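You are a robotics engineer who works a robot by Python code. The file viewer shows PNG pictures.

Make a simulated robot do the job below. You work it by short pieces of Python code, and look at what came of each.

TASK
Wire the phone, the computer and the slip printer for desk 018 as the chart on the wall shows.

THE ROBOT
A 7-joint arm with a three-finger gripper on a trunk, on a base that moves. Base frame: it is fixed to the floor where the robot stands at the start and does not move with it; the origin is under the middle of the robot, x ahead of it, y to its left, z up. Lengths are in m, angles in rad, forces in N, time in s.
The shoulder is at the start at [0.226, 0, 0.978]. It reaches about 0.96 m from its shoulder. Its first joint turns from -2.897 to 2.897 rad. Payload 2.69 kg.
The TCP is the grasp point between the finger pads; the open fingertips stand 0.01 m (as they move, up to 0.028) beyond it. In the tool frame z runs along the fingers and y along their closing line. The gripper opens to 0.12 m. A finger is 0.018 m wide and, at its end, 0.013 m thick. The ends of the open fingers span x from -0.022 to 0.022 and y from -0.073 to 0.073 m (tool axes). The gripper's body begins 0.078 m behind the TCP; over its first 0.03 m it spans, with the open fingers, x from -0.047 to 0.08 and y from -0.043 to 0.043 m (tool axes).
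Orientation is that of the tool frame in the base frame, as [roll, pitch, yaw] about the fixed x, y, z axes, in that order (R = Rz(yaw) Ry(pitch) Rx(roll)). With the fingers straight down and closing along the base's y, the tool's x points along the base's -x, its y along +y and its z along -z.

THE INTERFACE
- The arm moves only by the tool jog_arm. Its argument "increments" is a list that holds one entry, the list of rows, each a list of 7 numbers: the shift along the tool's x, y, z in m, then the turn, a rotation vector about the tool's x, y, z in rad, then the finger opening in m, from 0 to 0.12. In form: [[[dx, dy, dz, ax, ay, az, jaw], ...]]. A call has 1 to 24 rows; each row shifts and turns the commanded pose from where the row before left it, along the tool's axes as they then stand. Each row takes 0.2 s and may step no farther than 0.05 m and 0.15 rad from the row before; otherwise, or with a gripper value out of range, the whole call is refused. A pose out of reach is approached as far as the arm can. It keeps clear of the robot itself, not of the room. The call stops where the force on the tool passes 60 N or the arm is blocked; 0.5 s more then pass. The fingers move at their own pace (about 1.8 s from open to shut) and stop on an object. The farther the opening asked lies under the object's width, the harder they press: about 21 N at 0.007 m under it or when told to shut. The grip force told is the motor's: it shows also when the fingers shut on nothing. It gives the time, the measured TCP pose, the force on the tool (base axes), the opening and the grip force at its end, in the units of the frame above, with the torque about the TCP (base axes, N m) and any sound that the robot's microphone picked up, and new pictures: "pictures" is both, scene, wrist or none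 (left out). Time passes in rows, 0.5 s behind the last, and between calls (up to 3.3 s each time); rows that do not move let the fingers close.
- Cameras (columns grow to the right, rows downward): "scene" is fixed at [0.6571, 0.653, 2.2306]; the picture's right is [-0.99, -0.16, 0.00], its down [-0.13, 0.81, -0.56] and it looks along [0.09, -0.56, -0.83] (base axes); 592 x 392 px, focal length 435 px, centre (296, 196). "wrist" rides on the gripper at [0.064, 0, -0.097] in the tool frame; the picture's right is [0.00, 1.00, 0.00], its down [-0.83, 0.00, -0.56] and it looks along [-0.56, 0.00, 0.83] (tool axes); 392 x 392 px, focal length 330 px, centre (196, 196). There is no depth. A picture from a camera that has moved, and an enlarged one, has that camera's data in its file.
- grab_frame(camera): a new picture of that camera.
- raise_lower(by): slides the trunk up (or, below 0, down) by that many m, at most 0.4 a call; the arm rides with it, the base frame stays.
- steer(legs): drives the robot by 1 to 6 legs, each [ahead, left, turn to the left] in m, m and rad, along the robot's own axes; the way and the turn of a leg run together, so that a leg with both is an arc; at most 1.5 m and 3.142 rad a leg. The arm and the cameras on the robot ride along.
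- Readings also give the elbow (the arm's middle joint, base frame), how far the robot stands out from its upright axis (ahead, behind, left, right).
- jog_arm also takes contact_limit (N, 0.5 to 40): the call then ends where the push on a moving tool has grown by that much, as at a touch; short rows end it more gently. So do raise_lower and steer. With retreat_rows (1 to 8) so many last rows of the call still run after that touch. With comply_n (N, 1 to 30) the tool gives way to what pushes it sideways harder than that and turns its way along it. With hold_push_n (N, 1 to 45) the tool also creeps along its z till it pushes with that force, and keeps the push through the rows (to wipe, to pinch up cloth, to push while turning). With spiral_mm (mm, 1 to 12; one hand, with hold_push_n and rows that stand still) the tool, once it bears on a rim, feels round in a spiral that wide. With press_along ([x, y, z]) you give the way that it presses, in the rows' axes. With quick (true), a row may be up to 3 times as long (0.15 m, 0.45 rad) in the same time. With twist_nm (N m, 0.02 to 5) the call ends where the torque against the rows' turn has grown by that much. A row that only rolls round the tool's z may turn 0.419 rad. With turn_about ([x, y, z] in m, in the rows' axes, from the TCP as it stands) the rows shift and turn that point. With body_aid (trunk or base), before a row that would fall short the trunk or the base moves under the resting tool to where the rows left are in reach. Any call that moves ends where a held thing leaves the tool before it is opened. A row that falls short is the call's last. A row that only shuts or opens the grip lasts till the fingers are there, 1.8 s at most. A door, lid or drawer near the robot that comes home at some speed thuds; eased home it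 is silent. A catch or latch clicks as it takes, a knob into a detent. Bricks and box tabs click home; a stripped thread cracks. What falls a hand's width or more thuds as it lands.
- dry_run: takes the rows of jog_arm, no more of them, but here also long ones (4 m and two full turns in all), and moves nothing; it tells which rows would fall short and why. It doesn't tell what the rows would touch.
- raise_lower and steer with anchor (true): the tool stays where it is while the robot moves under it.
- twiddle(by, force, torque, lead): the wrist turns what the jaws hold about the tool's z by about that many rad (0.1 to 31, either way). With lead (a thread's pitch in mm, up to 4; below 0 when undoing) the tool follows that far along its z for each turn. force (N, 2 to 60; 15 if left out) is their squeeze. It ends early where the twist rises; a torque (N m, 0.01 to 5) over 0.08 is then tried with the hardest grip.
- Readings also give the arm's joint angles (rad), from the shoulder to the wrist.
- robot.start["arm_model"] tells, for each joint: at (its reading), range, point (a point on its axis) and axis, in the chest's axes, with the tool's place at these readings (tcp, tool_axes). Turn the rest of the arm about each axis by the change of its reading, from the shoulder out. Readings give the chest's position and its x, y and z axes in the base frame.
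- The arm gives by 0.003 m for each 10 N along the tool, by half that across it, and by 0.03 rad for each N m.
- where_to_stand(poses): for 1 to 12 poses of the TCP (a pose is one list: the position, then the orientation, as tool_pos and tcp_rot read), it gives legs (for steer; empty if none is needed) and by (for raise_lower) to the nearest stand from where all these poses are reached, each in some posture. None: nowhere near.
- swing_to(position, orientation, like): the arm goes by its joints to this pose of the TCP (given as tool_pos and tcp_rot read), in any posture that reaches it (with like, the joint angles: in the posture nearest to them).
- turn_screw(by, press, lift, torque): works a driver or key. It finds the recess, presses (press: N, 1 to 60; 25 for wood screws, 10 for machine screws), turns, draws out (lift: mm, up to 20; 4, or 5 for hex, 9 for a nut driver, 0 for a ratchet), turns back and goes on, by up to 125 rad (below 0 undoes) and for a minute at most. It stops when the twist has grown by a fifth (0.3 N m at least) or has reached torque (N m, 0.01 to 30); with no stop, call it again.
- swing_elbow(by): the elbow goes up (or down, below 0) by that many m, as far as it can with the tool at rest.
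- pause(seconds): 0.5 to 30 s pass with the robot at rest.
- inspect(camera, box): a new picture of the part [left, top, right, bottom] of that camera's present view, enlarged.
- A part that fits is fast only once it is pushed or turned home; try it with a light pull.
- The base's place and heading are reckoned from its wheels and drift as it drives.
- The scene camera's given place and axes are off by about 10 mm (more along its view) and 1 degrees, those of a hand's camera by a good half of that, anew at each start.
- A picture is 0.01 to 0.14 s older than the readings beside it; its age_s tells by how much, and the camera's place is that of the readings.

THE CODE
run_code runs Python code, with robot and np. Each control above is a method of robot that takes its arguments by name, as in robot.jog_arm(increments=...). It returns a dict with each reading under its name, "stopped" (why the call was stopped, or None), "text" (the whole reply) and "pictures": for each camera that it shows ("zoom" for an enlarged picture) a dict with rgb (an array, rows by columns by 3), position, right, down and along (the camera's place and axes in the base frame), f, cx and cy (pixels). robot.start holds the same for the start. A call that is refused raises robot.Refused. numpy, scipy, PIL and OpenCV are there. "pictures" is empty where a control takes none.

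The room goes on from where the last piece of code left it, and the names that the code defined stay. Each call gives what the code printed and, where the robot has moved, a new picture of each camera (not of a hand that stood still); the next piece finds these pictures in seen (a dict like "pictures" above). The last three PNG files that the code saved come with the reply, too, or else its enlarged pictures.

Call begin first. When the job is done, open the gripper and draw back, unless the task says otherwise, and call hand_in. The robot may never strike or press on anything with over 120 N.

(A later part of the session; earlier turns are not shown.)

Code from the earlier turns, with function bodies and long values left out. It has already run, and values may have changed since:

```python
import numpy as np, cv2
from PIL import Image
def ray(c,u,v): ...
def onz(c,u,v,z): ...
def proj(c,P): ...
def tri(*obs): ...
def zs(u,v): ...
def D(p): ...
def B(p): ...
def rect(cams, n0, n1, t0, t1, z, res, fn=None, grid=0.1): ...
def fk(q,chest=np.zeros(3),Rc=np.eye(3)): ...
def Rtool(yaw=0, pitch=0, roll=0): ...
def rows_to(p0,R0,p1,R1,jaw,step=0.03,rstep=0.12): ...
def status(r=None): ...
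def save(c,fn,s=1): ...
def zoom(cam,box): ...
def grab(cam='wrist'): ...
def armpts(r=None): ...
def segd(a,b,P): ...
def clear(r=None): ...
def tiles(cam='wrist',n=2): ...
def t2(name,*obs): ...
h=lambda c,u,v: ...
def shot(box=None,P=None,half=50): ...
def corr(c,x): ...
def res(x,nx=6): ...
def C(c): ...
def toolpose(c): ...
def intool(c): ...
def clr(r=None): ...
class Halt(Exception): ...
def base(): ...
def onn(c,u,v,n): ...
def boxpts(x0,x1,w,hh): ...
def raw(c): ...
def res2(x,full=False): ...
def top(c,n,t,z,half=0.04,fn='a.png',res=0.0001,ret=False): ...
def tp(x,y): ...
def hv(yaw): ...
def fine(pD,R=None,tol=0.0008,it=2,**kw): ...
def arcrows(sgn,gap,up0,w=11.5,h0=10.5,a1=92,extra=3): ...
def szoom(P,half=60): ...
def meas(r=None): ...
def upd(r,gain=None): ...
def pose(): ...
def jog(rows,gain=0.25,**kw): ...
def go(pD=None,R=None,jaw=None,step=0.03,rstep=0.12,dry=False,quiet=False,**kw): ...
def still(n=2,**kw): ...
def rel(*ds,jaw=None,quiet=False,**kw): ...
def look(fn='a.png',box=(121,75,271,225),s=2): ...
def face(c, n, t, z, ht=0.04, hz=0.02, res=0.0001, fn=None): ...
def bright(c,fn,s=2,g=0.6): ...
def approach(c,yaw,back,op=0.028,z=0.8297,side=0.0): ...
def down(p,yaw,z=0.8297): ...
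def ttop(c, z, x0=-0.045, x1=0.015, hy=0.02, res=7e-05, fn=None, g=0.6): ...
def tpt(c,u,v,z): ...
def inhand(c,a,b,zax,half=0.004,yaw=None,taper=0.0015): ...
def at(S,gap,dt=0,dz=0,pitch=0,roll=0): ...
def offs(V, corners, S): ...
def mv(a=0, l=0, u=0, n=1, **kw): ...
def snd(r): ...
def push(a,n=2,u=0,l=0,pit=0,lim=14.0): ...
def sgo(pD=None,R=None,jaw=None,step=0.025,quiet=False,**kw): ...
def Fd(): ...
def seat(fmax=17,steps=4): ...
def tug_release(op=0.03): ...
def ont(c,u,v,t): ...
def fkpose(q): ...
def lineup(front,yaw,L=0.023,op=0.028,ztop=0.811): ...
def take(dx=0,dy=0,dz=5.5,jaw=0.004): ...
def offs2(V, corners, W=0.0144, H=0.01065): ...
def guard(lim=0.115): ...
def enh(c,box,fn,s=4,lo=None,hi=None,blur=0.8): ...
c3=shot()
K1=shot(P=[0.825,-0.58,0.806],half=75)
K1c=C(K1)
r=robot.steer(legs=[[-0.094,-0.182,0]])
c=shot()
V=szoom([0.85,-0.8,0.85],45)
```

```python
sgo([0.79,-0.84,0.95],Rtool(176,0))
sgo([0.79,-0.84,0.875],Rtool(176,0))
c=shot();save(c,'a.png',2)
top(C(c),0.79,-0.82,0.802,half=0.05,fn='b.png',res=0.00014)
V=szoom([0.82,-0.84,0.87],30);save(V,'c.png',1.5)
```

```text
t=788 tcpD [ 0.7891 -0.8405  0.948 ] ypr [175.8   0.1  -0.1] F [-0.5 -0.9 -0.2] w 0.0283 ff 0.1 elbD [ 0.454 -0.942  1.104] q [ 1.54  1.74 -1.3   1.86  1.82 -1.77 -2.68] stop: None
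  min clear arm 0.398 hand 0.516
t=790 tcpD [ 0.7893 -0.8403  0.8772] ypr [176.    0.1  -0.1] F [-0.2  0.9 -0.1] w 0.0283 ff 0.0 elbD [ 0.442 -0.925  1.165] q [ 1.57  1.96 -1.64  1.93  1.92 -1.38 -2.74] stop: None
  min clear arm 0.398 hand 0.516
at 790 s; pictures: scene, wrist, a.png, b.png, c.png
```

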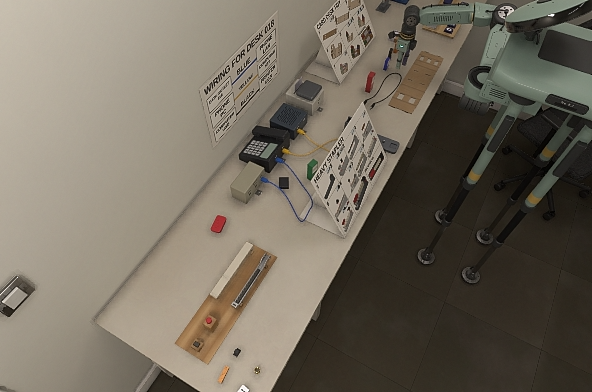

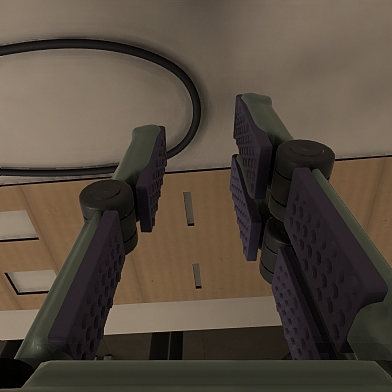

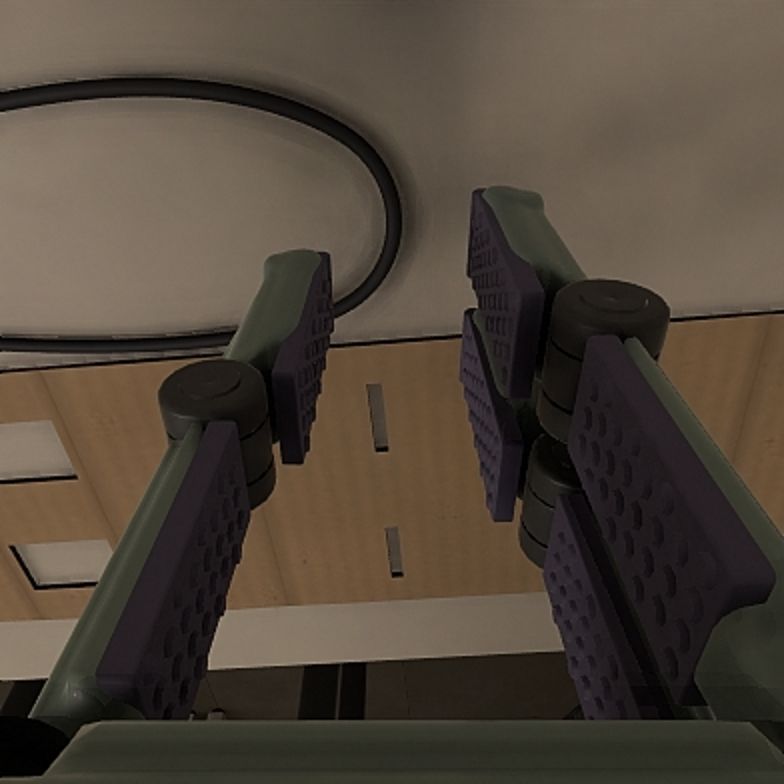

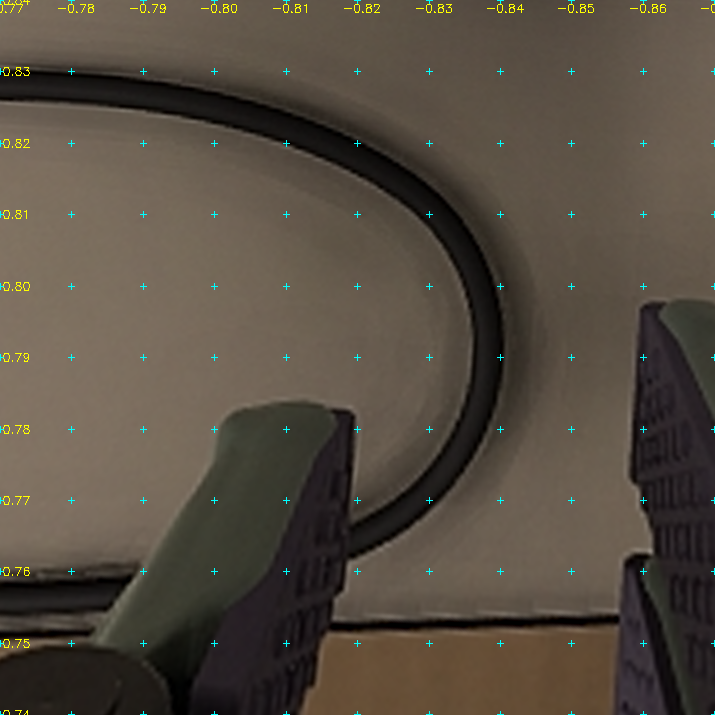

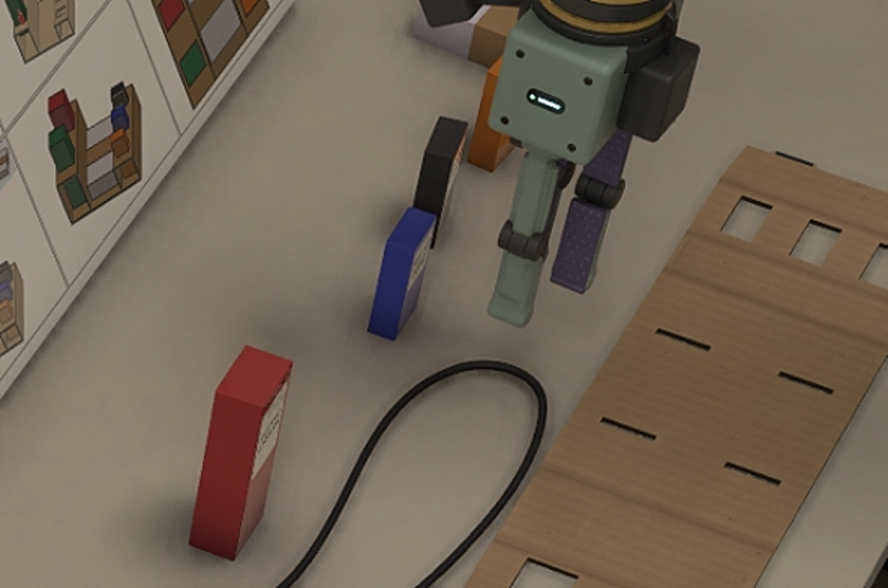

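```python
sgo([0.791,-0.8375,0.845],Rtool(178,0),step=0.012)
sgo([0.791,-0.8375,0.836],Rtool(178,0),step=0.005,contact_limit=4.0)
rel((0,0,4),(0,0,3),(0,0,2),contact_limit=4.0)
rel((0,0,0),jaw=0.0,quiet=True);still(3);status()
c=shot();save(c,'a.png',2)
sgo([0.792,-0.832,0.88],Rtool(178,0),step=0.012)
V=szoom([0.82,-0.72,0.87],40);save(V,'c.png',1.5)
```

```text
t=790 tcpD [ 0.7948 -0.8383  0.845 ] ypr [177.9   0.1  -0.2] F [ 0.2 -0.8 -0.1] w 0.0283 ff 0.0 elbD [ 0.453 -0.939  1.119] q [ 1.55  1.82 -1.61  1.93  1.8  -1.44 -2.72] stop: None
  min clear arm 0.399 hand 0.514
t=791 tcpD [ 0.7923 -0.8367  0.8356] ypr [177.9   0.1  -0.2] F [ 0.4 -1.  -0.6] w 0.0283 ff 0.0 elbD [ 0.448 -0.945  1.116] q [ 1.56  1.81 -1.63  1.95  1.78 -1.43 -2.71] stop: None
  min clear arm 0.399 hand 0.513
t=792 tcpD [ 0.7922 -0.8362  0.8296] ypr [177.9   0.1  -0.1] F [-1.  -0.1  1.8] w 0.0283 ff 0.1 elbD [ 0.447 -0.942  1.111] q [ 1.56  1.8  -1.64  1.95  1.76 -1.43 -2.71] stop: None
t=794 tcpD [ 0.7926 -0.8363  0.8286] ypr [177.9  -0.   -0.1] F [-0.9 -0.3  0.6] w 0.0041 ff 21.4 elbD [ 0.447 -0.942  1.111] q [ 1.56  1.8  -1.64  1.95  1.76 -1.42 -2.71] stop: None
t=796 tcpD [ 0.7929 -0.8317  0.8815] ypr [177.9  -0.   -0.1] F [-0.9 -0.2 -0.4] w 0.0041 ff 20.7 elbD [ 0.447 -0.936  1.132] q [ 1.56  1.85 -1.54  1.94  1.84 -1.5  -2.71] stop: None
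  min clear arm 0.399 hand 0.506
at 796 s; pictures: scene, wrist, a.png, c.png
```

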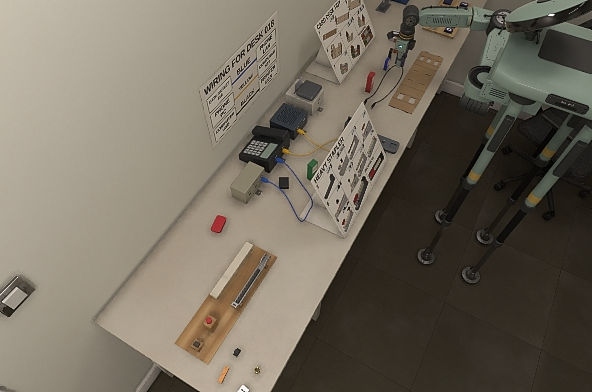

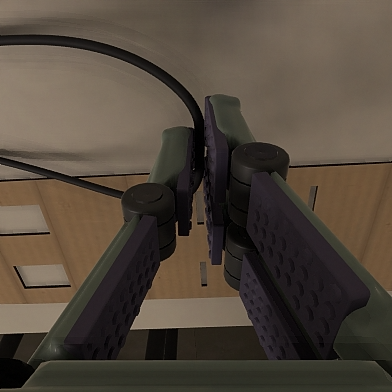

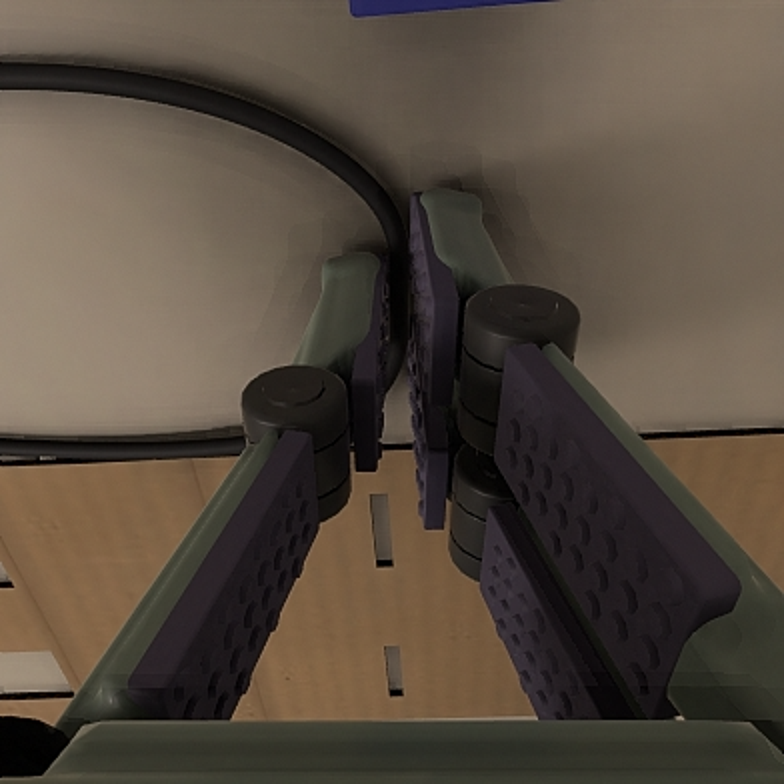

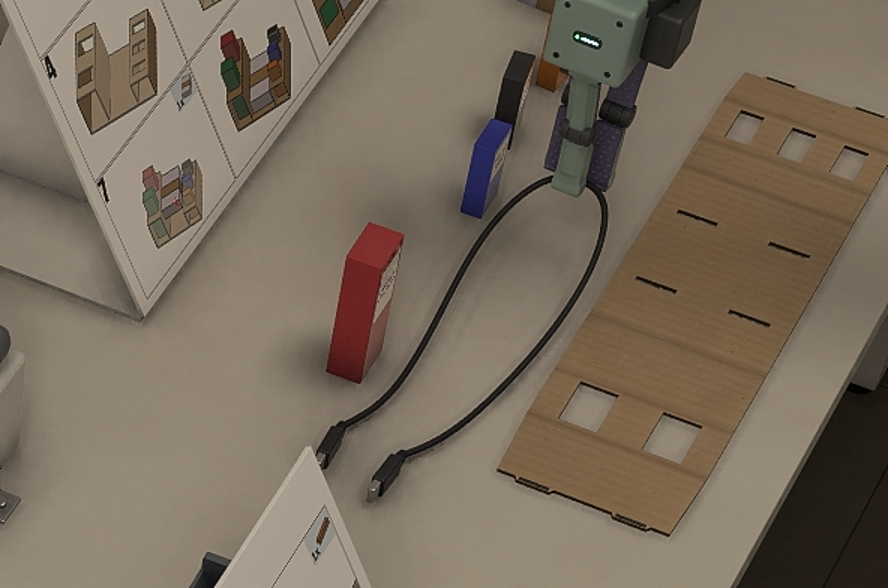

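```python
for p in [(0.793,-0.80,0.96),(0.795,-0.74,1.03)]:
    sgo(p,Rtool(178,0),step=0.02,quiet=True)
status()
V=szoom([0.82,-0.66,0.90],40);save(V,'a.png',1.5)
for p in [(0.80,-0.67,1.075),(0.805,-0.61,1.10)]:
    sgo(p,Rtool(178,0),step=0.02,quiet=True)
status()
V=szoom([0.82,-0.62,0.93],45);save(V,'b.png',1.5)
```

```text
t=800 tcpD [ 0.7943 -0.7392  1.0289] ypr [178.2  -0.2   0.4] F [-0.4 -0.4  0.2] w 0.0036 ff 20.1 elbD [ 0.49  -0.912  1.18 ] q [ 1.42  1.95 -1.21  1.89  2.05 -1.77 -2.51] stop: None
t=802 tcpD [ 0.8056 -0.6096  1.0998] ypr [177.9   0.1   0. ] F [ 0.4 -0.  -0.1] w 0.0035 ff 21.3 elbD [ 0.57  -0.854  1.216] q [ 1.13  2.07 -1.12  1.79  2.18 -1.85 -2.22] stop: None
at 802 s; pictures: scene, wrist, a.png, b.png
```

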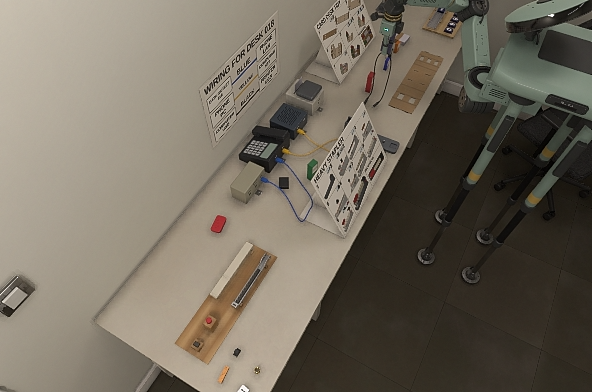

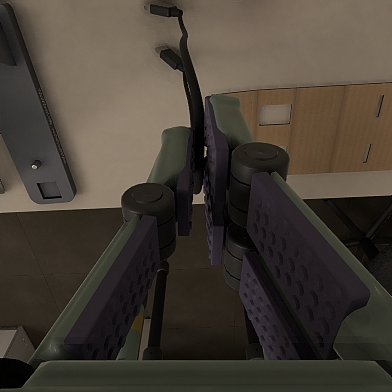

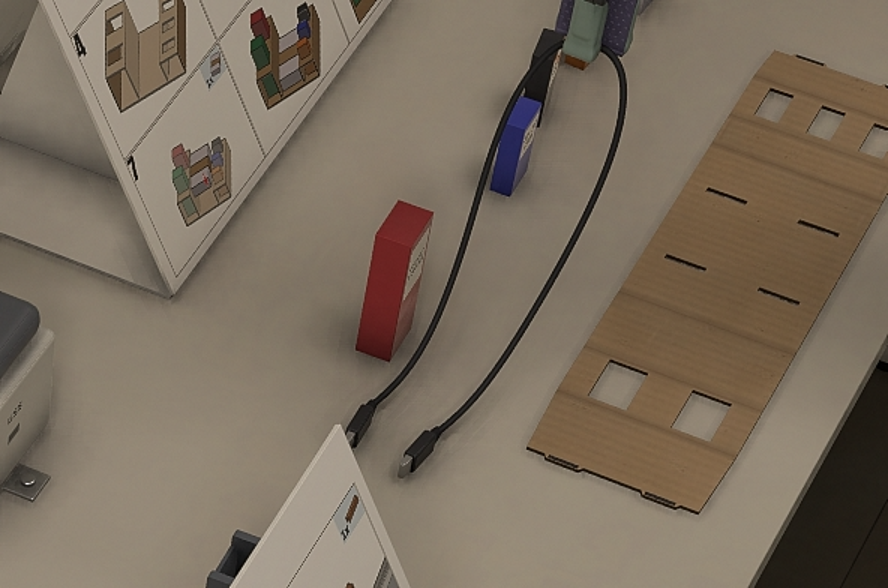

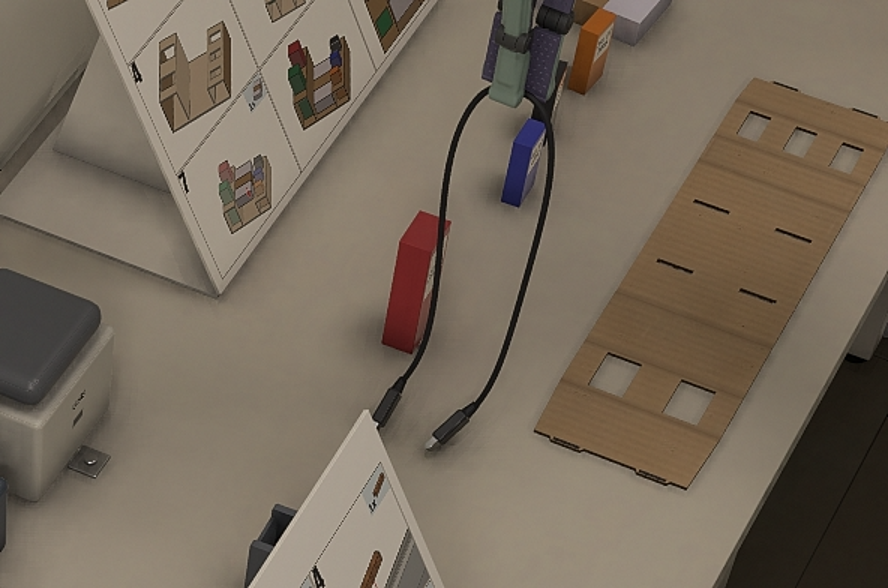

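```python
for p in [(0.815,-0.57,1.13),(0.82,-0.555,1.17)]:
    sgo(p,Rtool(178,0),step=0.015,quiet=True)
upd(robot.pause(seconds=1.5),0);status()
V=szoom([0.82,-0.57,0.93],50);save(V,'a.png',1.5)
W=zoom('wrist',(136,0,256,120));bright(W,'b.png',1.5)
```

```text
t=808 tcpD [ 0.8193 -0.557   1.1703] ypr [177.9   0.1  -0.1] F [-0.   1.2 -1. ] w 0.0035 ff 20.5 elbD [ 0.607 -0.801  1.244] q [ 0.92  2.15 -1.08  1.56  2.21 -1.98 -2.16] stop: None
at 808 s; pictures: scene, wrist, a.png, b.png
```

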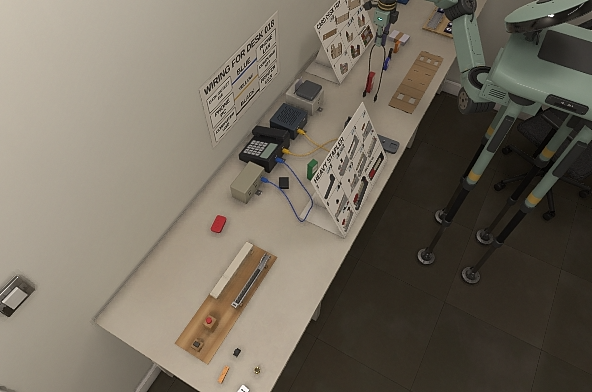

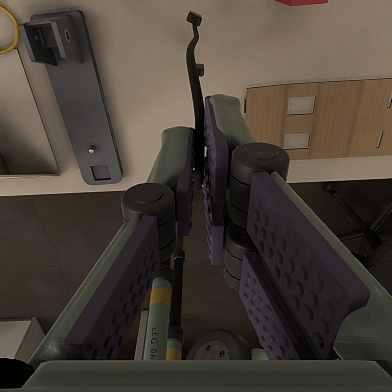

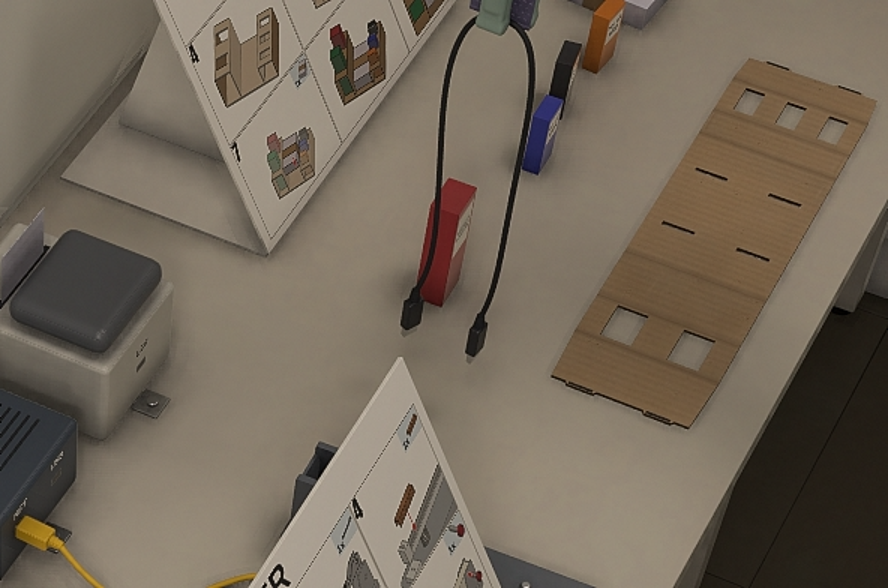

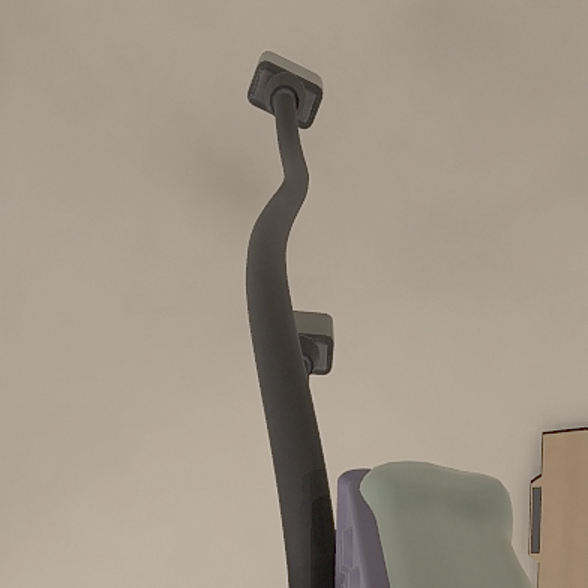

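```python
c=shot()
print('old',D(onz(C(c3),172/2,429/2,0.802)),'new',D(onz(C(c),245,88,0.802)))
rect([C(c)],0.56,0.88,-0.70,-0.32,0.803,0.0005,fn='a.png',grid=0.04)
rect([C(c3)],0.68,0.92,-0.80,-0.50,0.803,0.0004,fn='b.png',grid=0.04)
Vc=C(V) if False else V
```

```text
old [ 0.748  -0.6232  0.802 ] new [ 0.7474 -0.6218  0.802 ]
at 808 s; pictures: a.png, b.png
```

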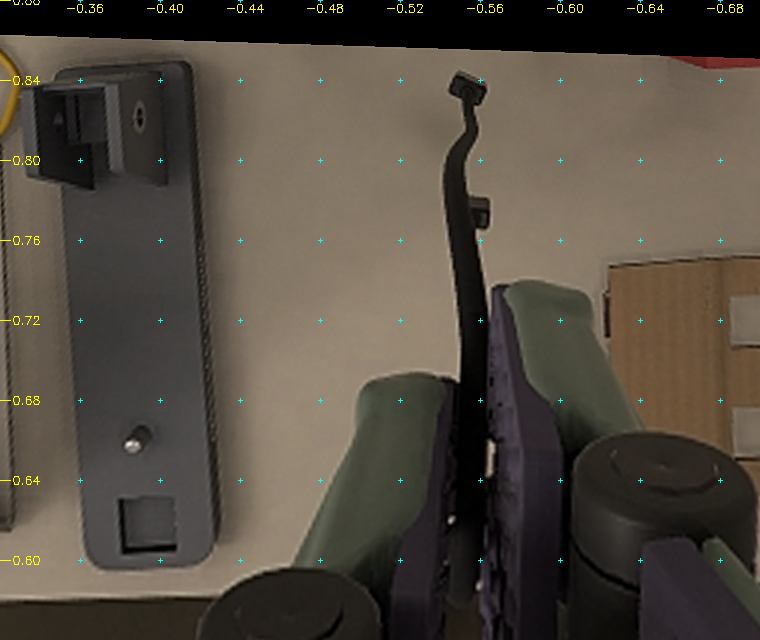

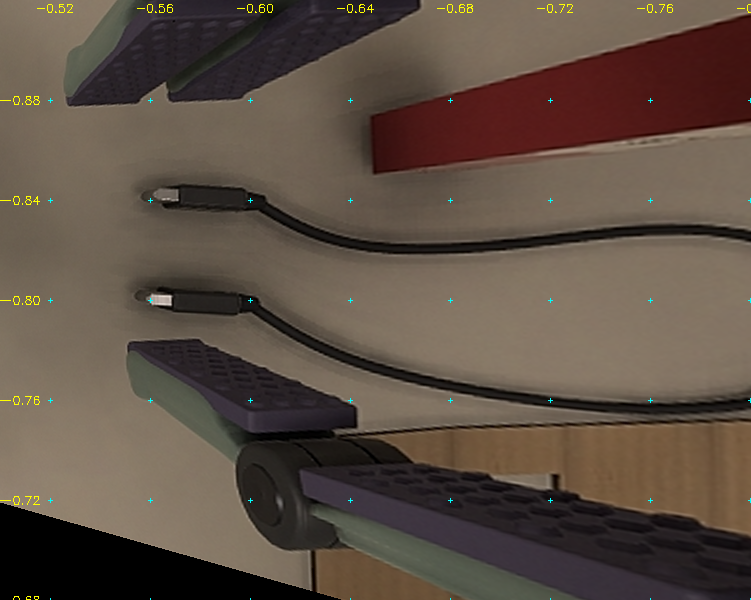

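```python
u0,v0=proj(V,B([0.7474,-0.622,0.802]));du,dv=553/1.5-u0,377/1.5-v0;print(du,dv)
for nm,(u,v),tt in [('front',(405,334),-0.553),('rear',(470,361),-0.557)]:
    print(nm,ont(V,u/1.5-du,v/1.5-dv,tt))
sgo((0.87,-0.52,1.17),Rtool(190,0),step=0.012,quiet=True)
sgo((0.93,-0.485,1.17),Rtool(205,0),step=0.012)
upd(robot.pause(seconds=1.5),0)
V=szoom([0.92,-0.49,0.90],45);save(V,'a.png',1.5)
W=zoom('wrist',(136,0,256,120));bright(W,'b.png',1.5)
```

```text
12.511505176435207 -23.45610461065357
front [ 0.8495 -0.553   0.8564]
rear [ 0.7965 -0.557   0.8504]
t=811 tcpD [ 0.9303 -0.4845  1.1694] ypr [-154.8   -0.2   -0. ] F [ 0.2 -0.5 -0.1] w 0.0035 ff 20.6 elbD [ 0.687 -0.692  1.235] q [ 0.47  2.15 -1.33  1.07  2.01 -2.02 -2.79] stop: None
  min clear arm 0.366 hand 0.244
at 813 s; pictures: scene, wrist, a.png, b.png
```

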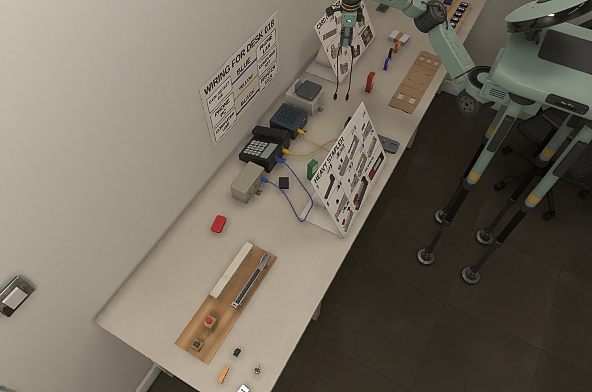

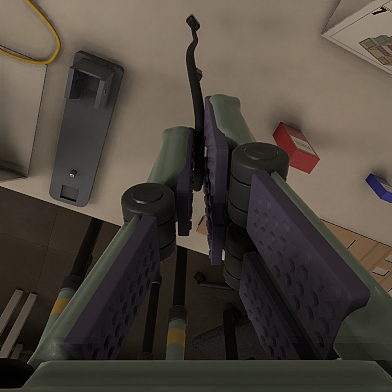

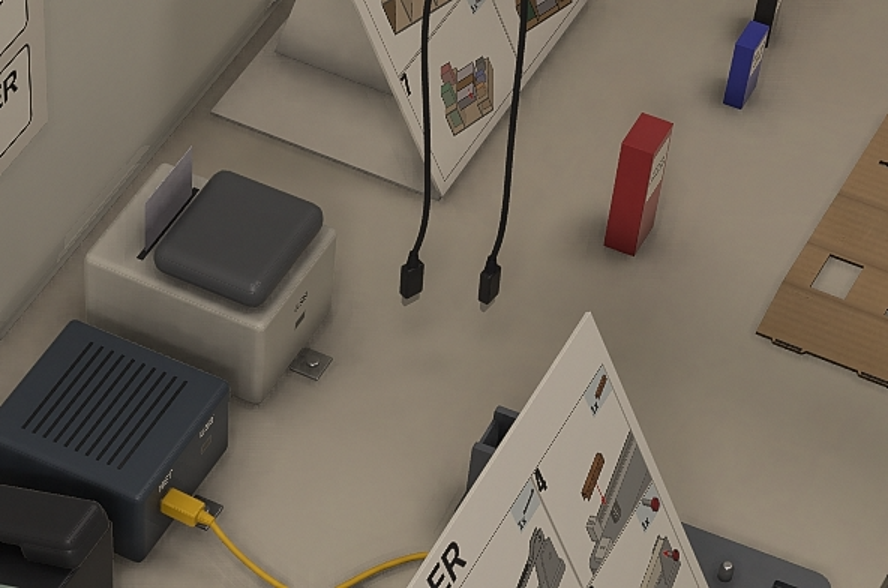

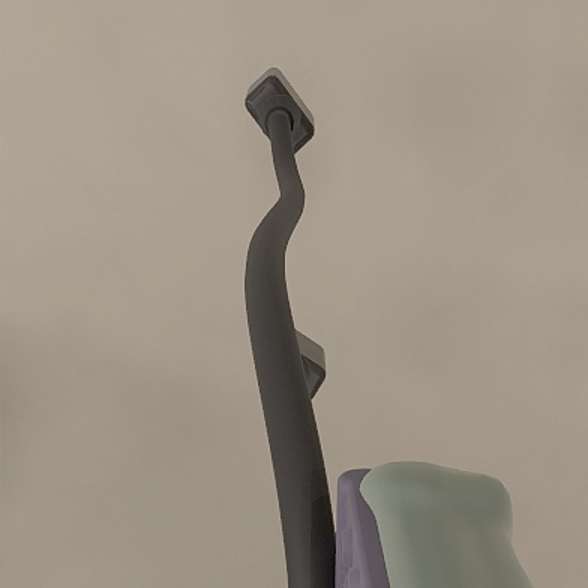

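```python
ims=[]
for k in range(4):
    upd(robot.pause(seconds=0.7 if k<3 else 4),0)
    W=zoom('wrist',(146,0,246,100));ims.append(np.clip((W['rgb']/255.)**0.6*255,0,255).astype(np.uint8)[:,100:300])
Image.fromarray(np.hstack(ims)).save('a.png')
```

```text
at 819 s; pictures: scene, wrist, a.png
```

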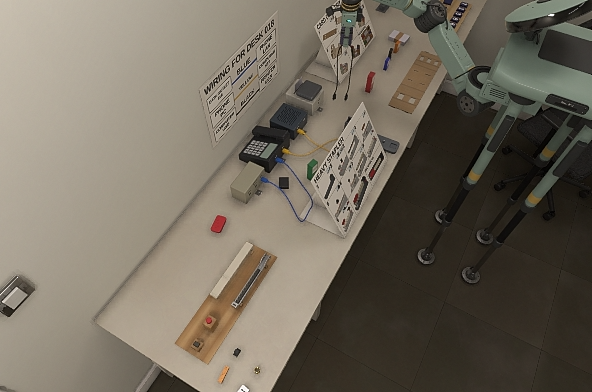

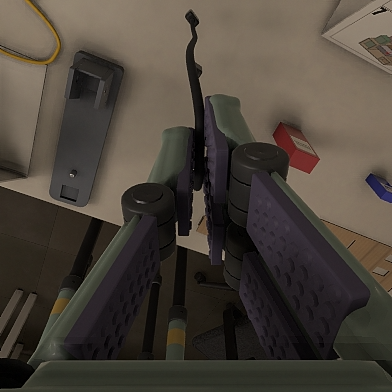

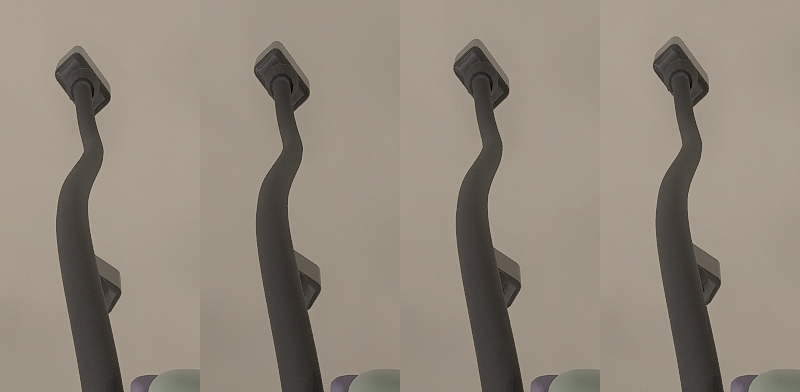

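```python
sgo((0.95,-0.50,1.17),Rtool(92,0),step=0.012)
upd(robot.pause(seconds=1.5),0)
V=szoom([0.94,-0.49,0.87],35);save(V,'a.png',1.5)
W=zoom('wrist',(136,0,256,120));bright(W,'b.png',1.5)
go((0.66,-0.50,0.835),Rtool(92,0),dry=True)
print(robot.start['arm_model'])
```

```text
t=824 tcpD [ 0.9491 -0.4988  1.1693] ypr [92.2 -0.  -0. ] F [-0.7 -0.9 -0.5] w 0.0035 ff 20.9 elbD [ 0.684 -0.682  1.242] q [ 0.45  2.17 -1.42  0.98  2.02 -2.   -0.91] stop: None
  min clear arm 0.366 hand 0.253
every row is in reach
{'at': [0.81734, 2.14606, -0.92136, 1.71147, -0.83165, 2.00992, -1.8764], 'range': [[-2.86234, 2.86234], [-1.15192, 2.16421], [-2.56563, 2.56563], [0.03491, 2.56563], [-2.86234, 2.86234], [-2.00713, 2.00713], [-3.00197, 3.00197]], 'point': [[0.1, 0.0, 0.1], [0.1, 0.0, 0.0], [0.162, -0.0661, 0.0588], [0.3192, -0.1926, 0.2138], [0.3723, -0.1107, 0.2844], [0.4388, 0.1006, 0.3887], [0.4389, 0.1006, 0.3187]], 'axis': [[0.0, 0.0, -1.0], [-0.7294, -0.6841, 0.0], [0.574, -0.6119, 0.5441], [-0.7375, -0.0977, 0.6682], [0.2717, 0.8629, 0.426], [-0.9537, 0.3006, -0.0006], [0.0009, 0.0007, -1.0]], 'slides': [False, False, False, False, False, False, False], 'tcp': [0.439, 0.1007, 0.1533], 'tool_axes': [[-1.0, -0.0003, -0.0009], [-0.0003, 1.0, 0.0007], [0.0009, 0.0007, -1.0]]}
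at 825 s; pictures: scene, wrist, a.png, b.png
```

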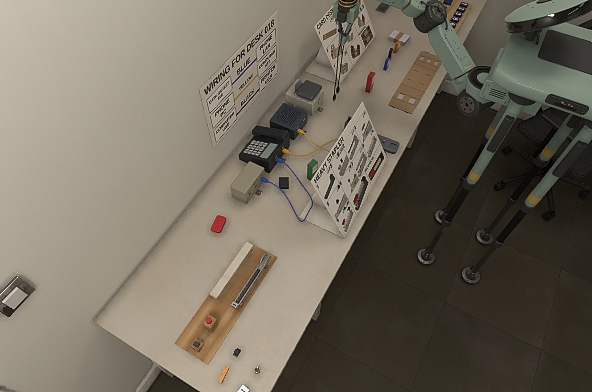

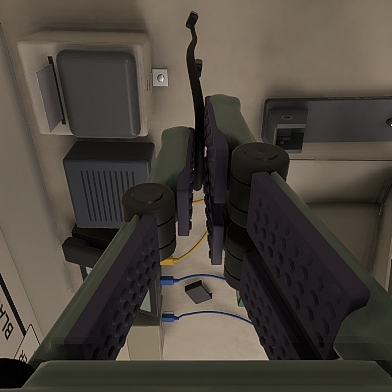

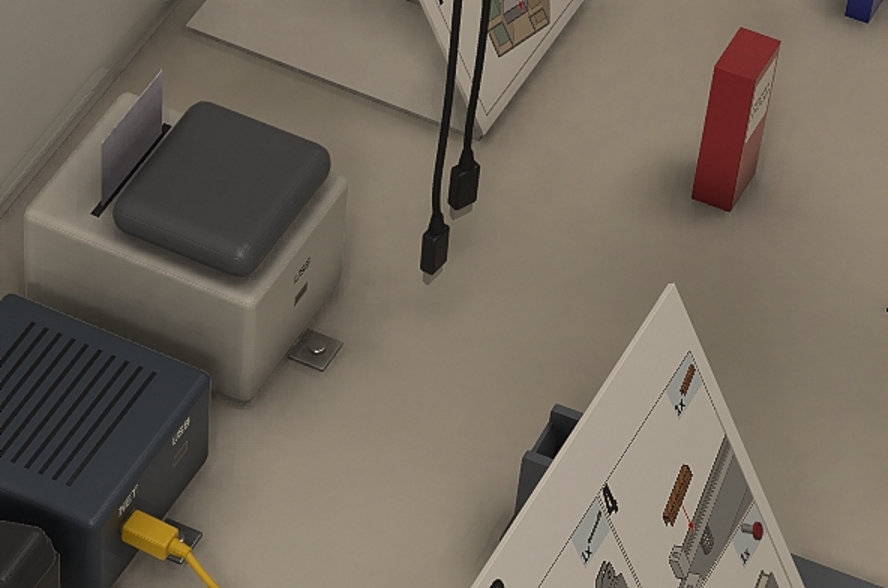

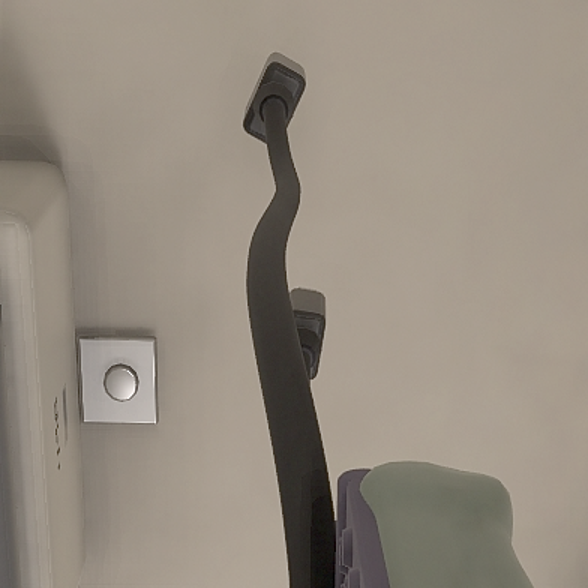

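```python
ims=[]
for p in [(0.95,-0.50,1.145),(0.948,-0.50,1.13),(0.942,-0.50,1.118)]:
    sgo(p,Rtool(92,0),step=0.006,quiet=True)
    V=szoom([0.94,-0.49,0.84],33);ims.append(V['rgb'][:,150:450])
    W=zoom('wrist',(146,0,246,100));ims.append(np.clip((W['rgb']/255.)**0.6*255,0,255).astype(np.uint8)[:,100:300])
status();Image.fromarray(np.hstack(ims).astype(np.uint8)).save('a.png')
```

```text
t=828 tcpD [ 0.9406 -0.4986  1.1183] ypr [91.9 -0.3  0.4] F [ 0.6  0.7 -0.6] w 0.0035 ff 20.5 elbD [ 0.688 -0.716  1.218] q [ 0.54  2.1  -1.39  1.18  2.02 -1.92 -0.81] stop: None
at 829 s; pictures: scene, wrist, a.png
```

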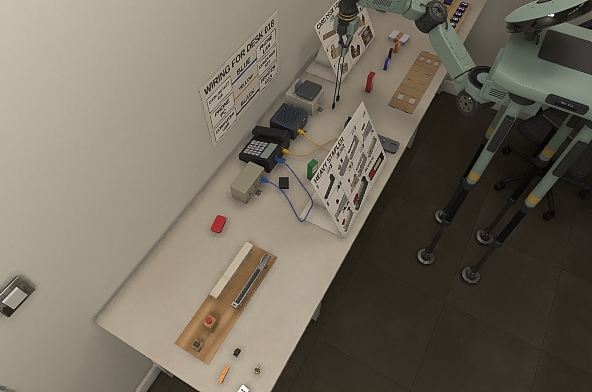

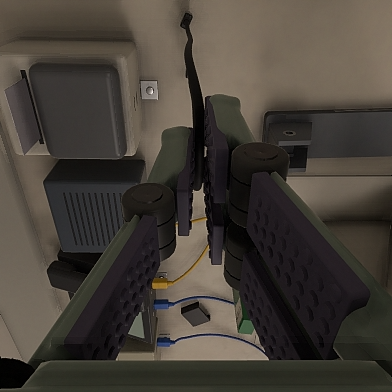

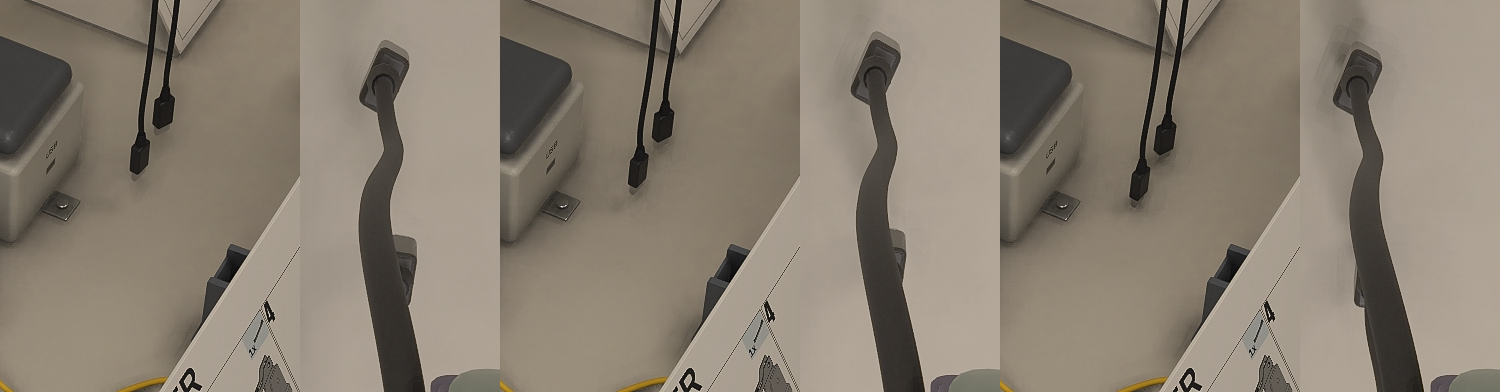

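```python
ims=[]
for p in [(0.928,-0.499,1.111),(0.91,-0.498,1.102),(0.89,-0.497,1.088),(0.868,-0.496,1.068)]:
    sgo(p,Rtool(92,0),step=0.006,quiet=True)
    V=szoom([0.94,-0.49,0.84],33);ims.append(V['rgb'][:,170:470])
status();Image.fromarray(np.hstack(ims).astype(np.uint8)).save('a.png')
W=zoom('wrist',(70,0,200,130));bright(W,'b.png',1.5)
```

```text
t=833 tcpD [ 0.8689 -0.4967  1.0675] ypr [91.8 -0.  -0.3] F [ 0.  -0.1 -0.5] w 0.0035 ff 21.2 elbD [ 0.66  -0.774  1.209] q [ 0.74  2.06 -1.3   1.61  2.08 -1.79 -0.59] stop: None
at 833 s; pictures: scene, wrist, a.png, b.png
```

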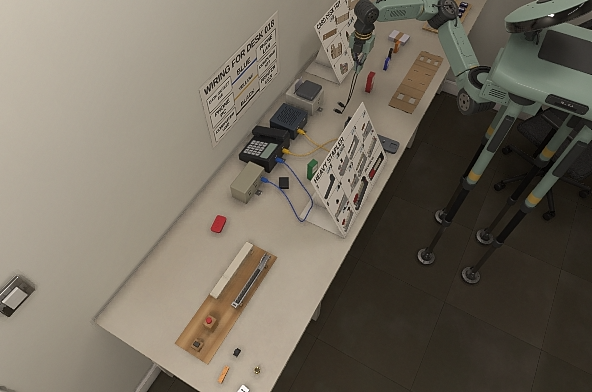

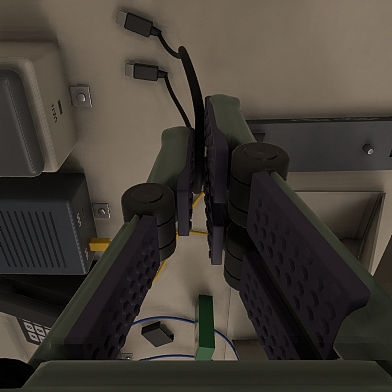

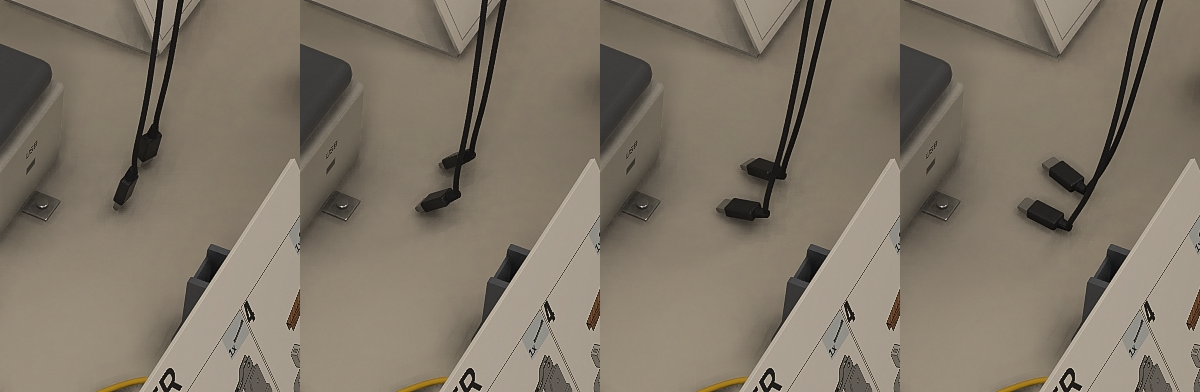

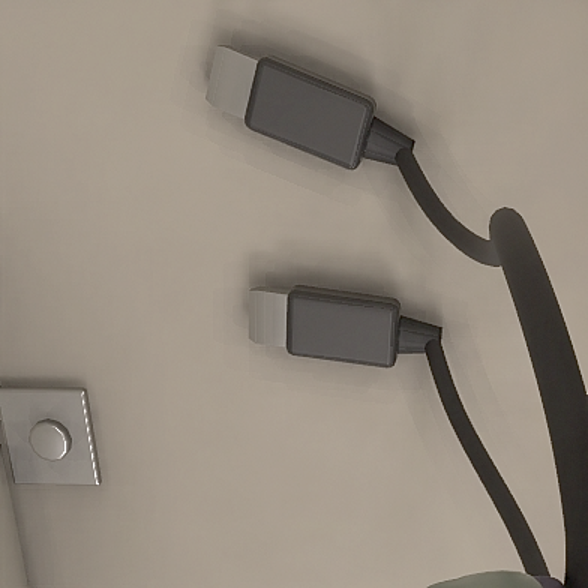

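```python
ims=[]
for p in [(0.82,-0.50,1.048),(0.755,-0.508,1.005),(0.705,-0.515,0.945),(0.678,-0.52,0.888),(0.667,-0.522,0.85)]:
    sgo(p,Rtool(92,0),step=0.012,quiet=True)
    V=szoom([0.90,-0.49,0.84],33);ims.append(V['rgb'][:,150:450])
status();clear();Image.fromarray(np.hstack(ims).astype(np.uint8)).save('a.png')
```

```text
t=841 tcpD [ 0.6684 -0.5217  0.851 ] ypr [91.8  0.2  0.1] F [ 0.5 -0.7 -0.1] w 0.0035 ff 20.2 elbD [ 0.612 -0.881  1.113] q [ 1.07  1.78 -1.44  2.54  1.8  -1.47 -0.11] stop: None
axis-to-sign: upper 0.399 fore 0.217 hand 0.196 cam 0.278
at 841 s; pictures: scene, wrist, a.png
```

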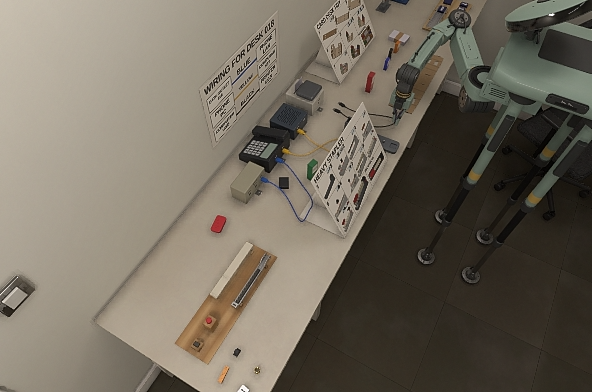

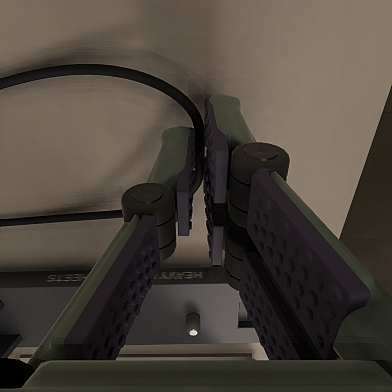

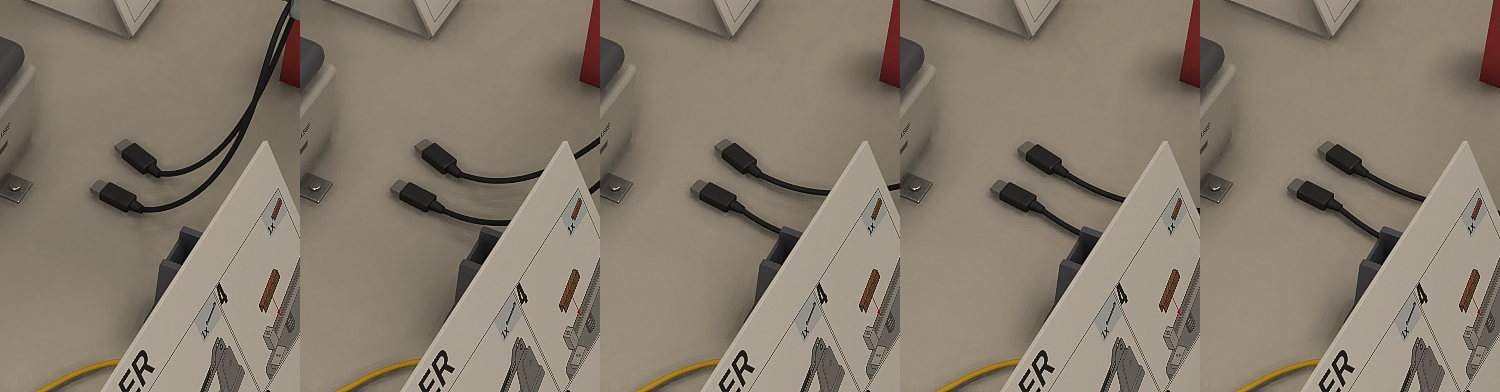

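```python
sgo((0.667,-0.522,0.833),Rtool(92,0),step=0.006,contact_limit=4.0)
rel((0,0,0),jaw=0.022,quiet=True);still(2)
sgo((0.668,-0.522,0.88),Rtool(92,0),step=0.012)
sgo((0.76,-0.51,0.92),Rtool(60,0))
sgo((0.885,-0.49,0.885),Rtool(0,0),jaw=0.07)
c=shot();save(c,'a.png',2)
K2=shot(P=[0.92,-0.49,0.805],half=75)
top(C(K2),0.92,-0.49,0.808,half=0.045,fn='b.png',res=0.00012)
```

```text
t=842 tcpD [ 0.6672 -0.5228  0.8329] ypr [91.8  0.1  0.3] F [-1.1  0.   0.6] w 0.0035 ff 21.1 elbD [ 0.614 -0.878  1.102] q [ 1.06  1.76 -1.5   2.55  1.74 -1.45 -0.09] stop: None
  min clear arm 0.213 hand 0.196
t=845 tcpD [ 0.6664 -0.5227  0.8815] ypr [92.3  0.1  0. ] F [0.3 0.3 0.1] w 0.0216 ff 0.0 elbD [ 0.604 -0.878  1.124] q [ 1.08  1.81 -1.33  2.52  1.9  -1.51 -0.13] stop: None
  min clear arm 0.213 hand 0.197
t=846 tcpD [ 0.7604 -0.5097  0.9194] ypr [60.4  0.1  0.2] F [ 0.7  0.7 -1. ] w 0.0216 ff 0.1 elbD [ 0.631 -0.847  1.144] q [ 0.96  1.87 -1.35  2.2   1.94 -1.57  0.24] stop: None
  min clear arm 0.204 hand 0.184
t=849 tcpD [ 0.884  -0.4886  0.8852] ypr [-0.  -0.1  0.2] F [ 0.  -0.3  0.5] w 0.0699 ff 0.2 elbD [ 0.688 -0.793  1.132] q [ 0.73  1.85 -1.57  1.8   1.85 -1.51  1.08] stop: None
  min clear arm 0.200 hand 0.178
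at 849 s; pictures: scene, wrist, a.png, b.png
```

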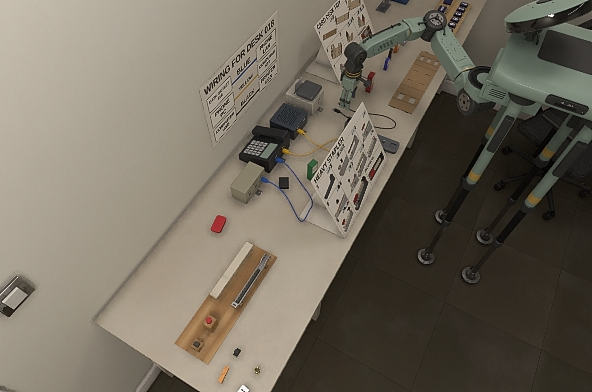

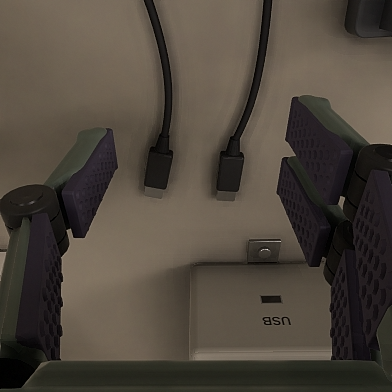

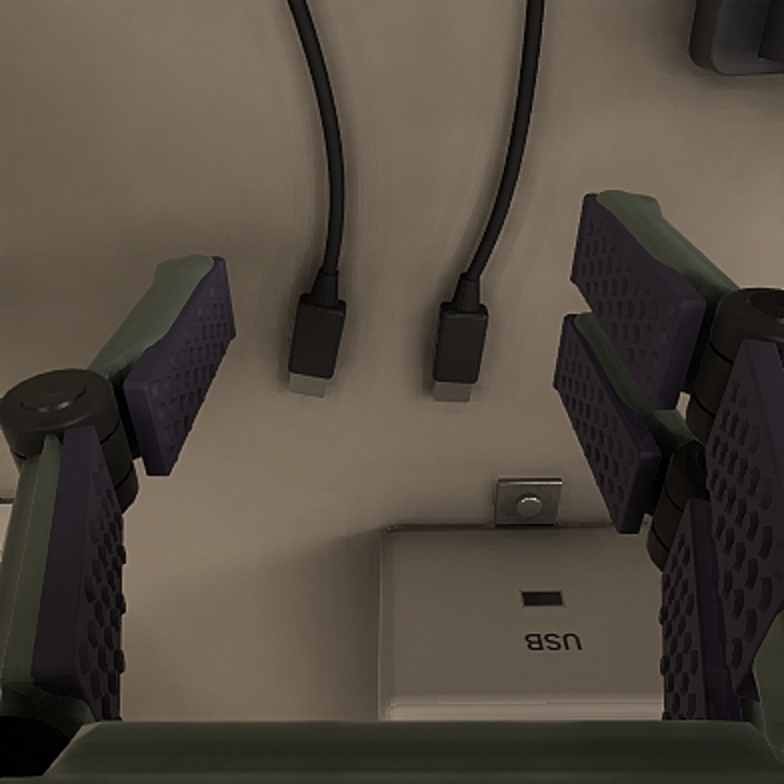

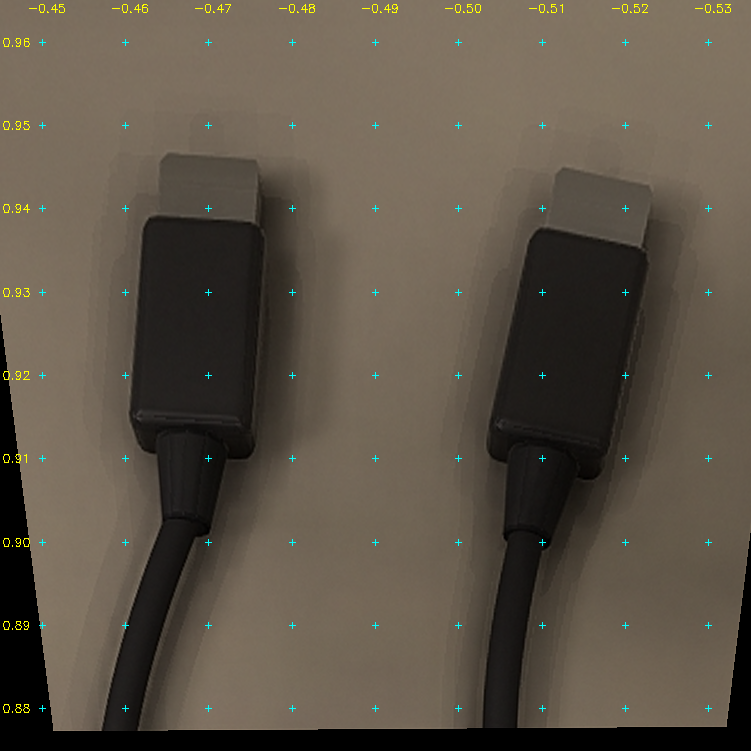

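```python
sgo((0.91,-0.468,0.865),Rtool(-4,0),jaw=0.026)
lineup([0.9387,-0.4695],-4,L=0.023,op=0.026,ztop=0.808)
```

```text
t=851 tcpD [ 0.9099 -0.4667  0.8644] ypr [-4.   0.1  0. ] F [-0.   0.1  0.3] w 0.0255 ff 0.1 elbD [ 0.705 -0.764  1.123] q [ 0.64  1.83 -1.62  1.7   1.82 -1.48  1.14] stop: None
  min clear arm 0.206 hand 0.171
t=852 tcpD [ 0.9138 -0.4659  0.8442] ypr [-3.8  0.2  0. ] F [0.1 0.3 0.3] w 0.0255 ff 0.1 elbD [ 0.708 -0.765  1.11 ] q [ 0.63  1.8  -1.65  1.69  1.79 -1.46  1.13] stop: None
  min clear arm 0.206 hand 0.171
t=852 tcpD [ 0.9148 -0.4661  0.8381] ypr [-3.8  0.2  0. ] F [-0.6 -0.6  0.1] w 0.0255 ff 0.0 elbD [ 0.711 -0.765  1.106] q [ 0.63  1.79 -1.66  1.69  1.78 -1.46  1.13] stop: None
  min clear arm 0.207 hand 0.180
z 0.8381495825039244
at 853 s; pictures: scene, wrist, a.png, b.png
```

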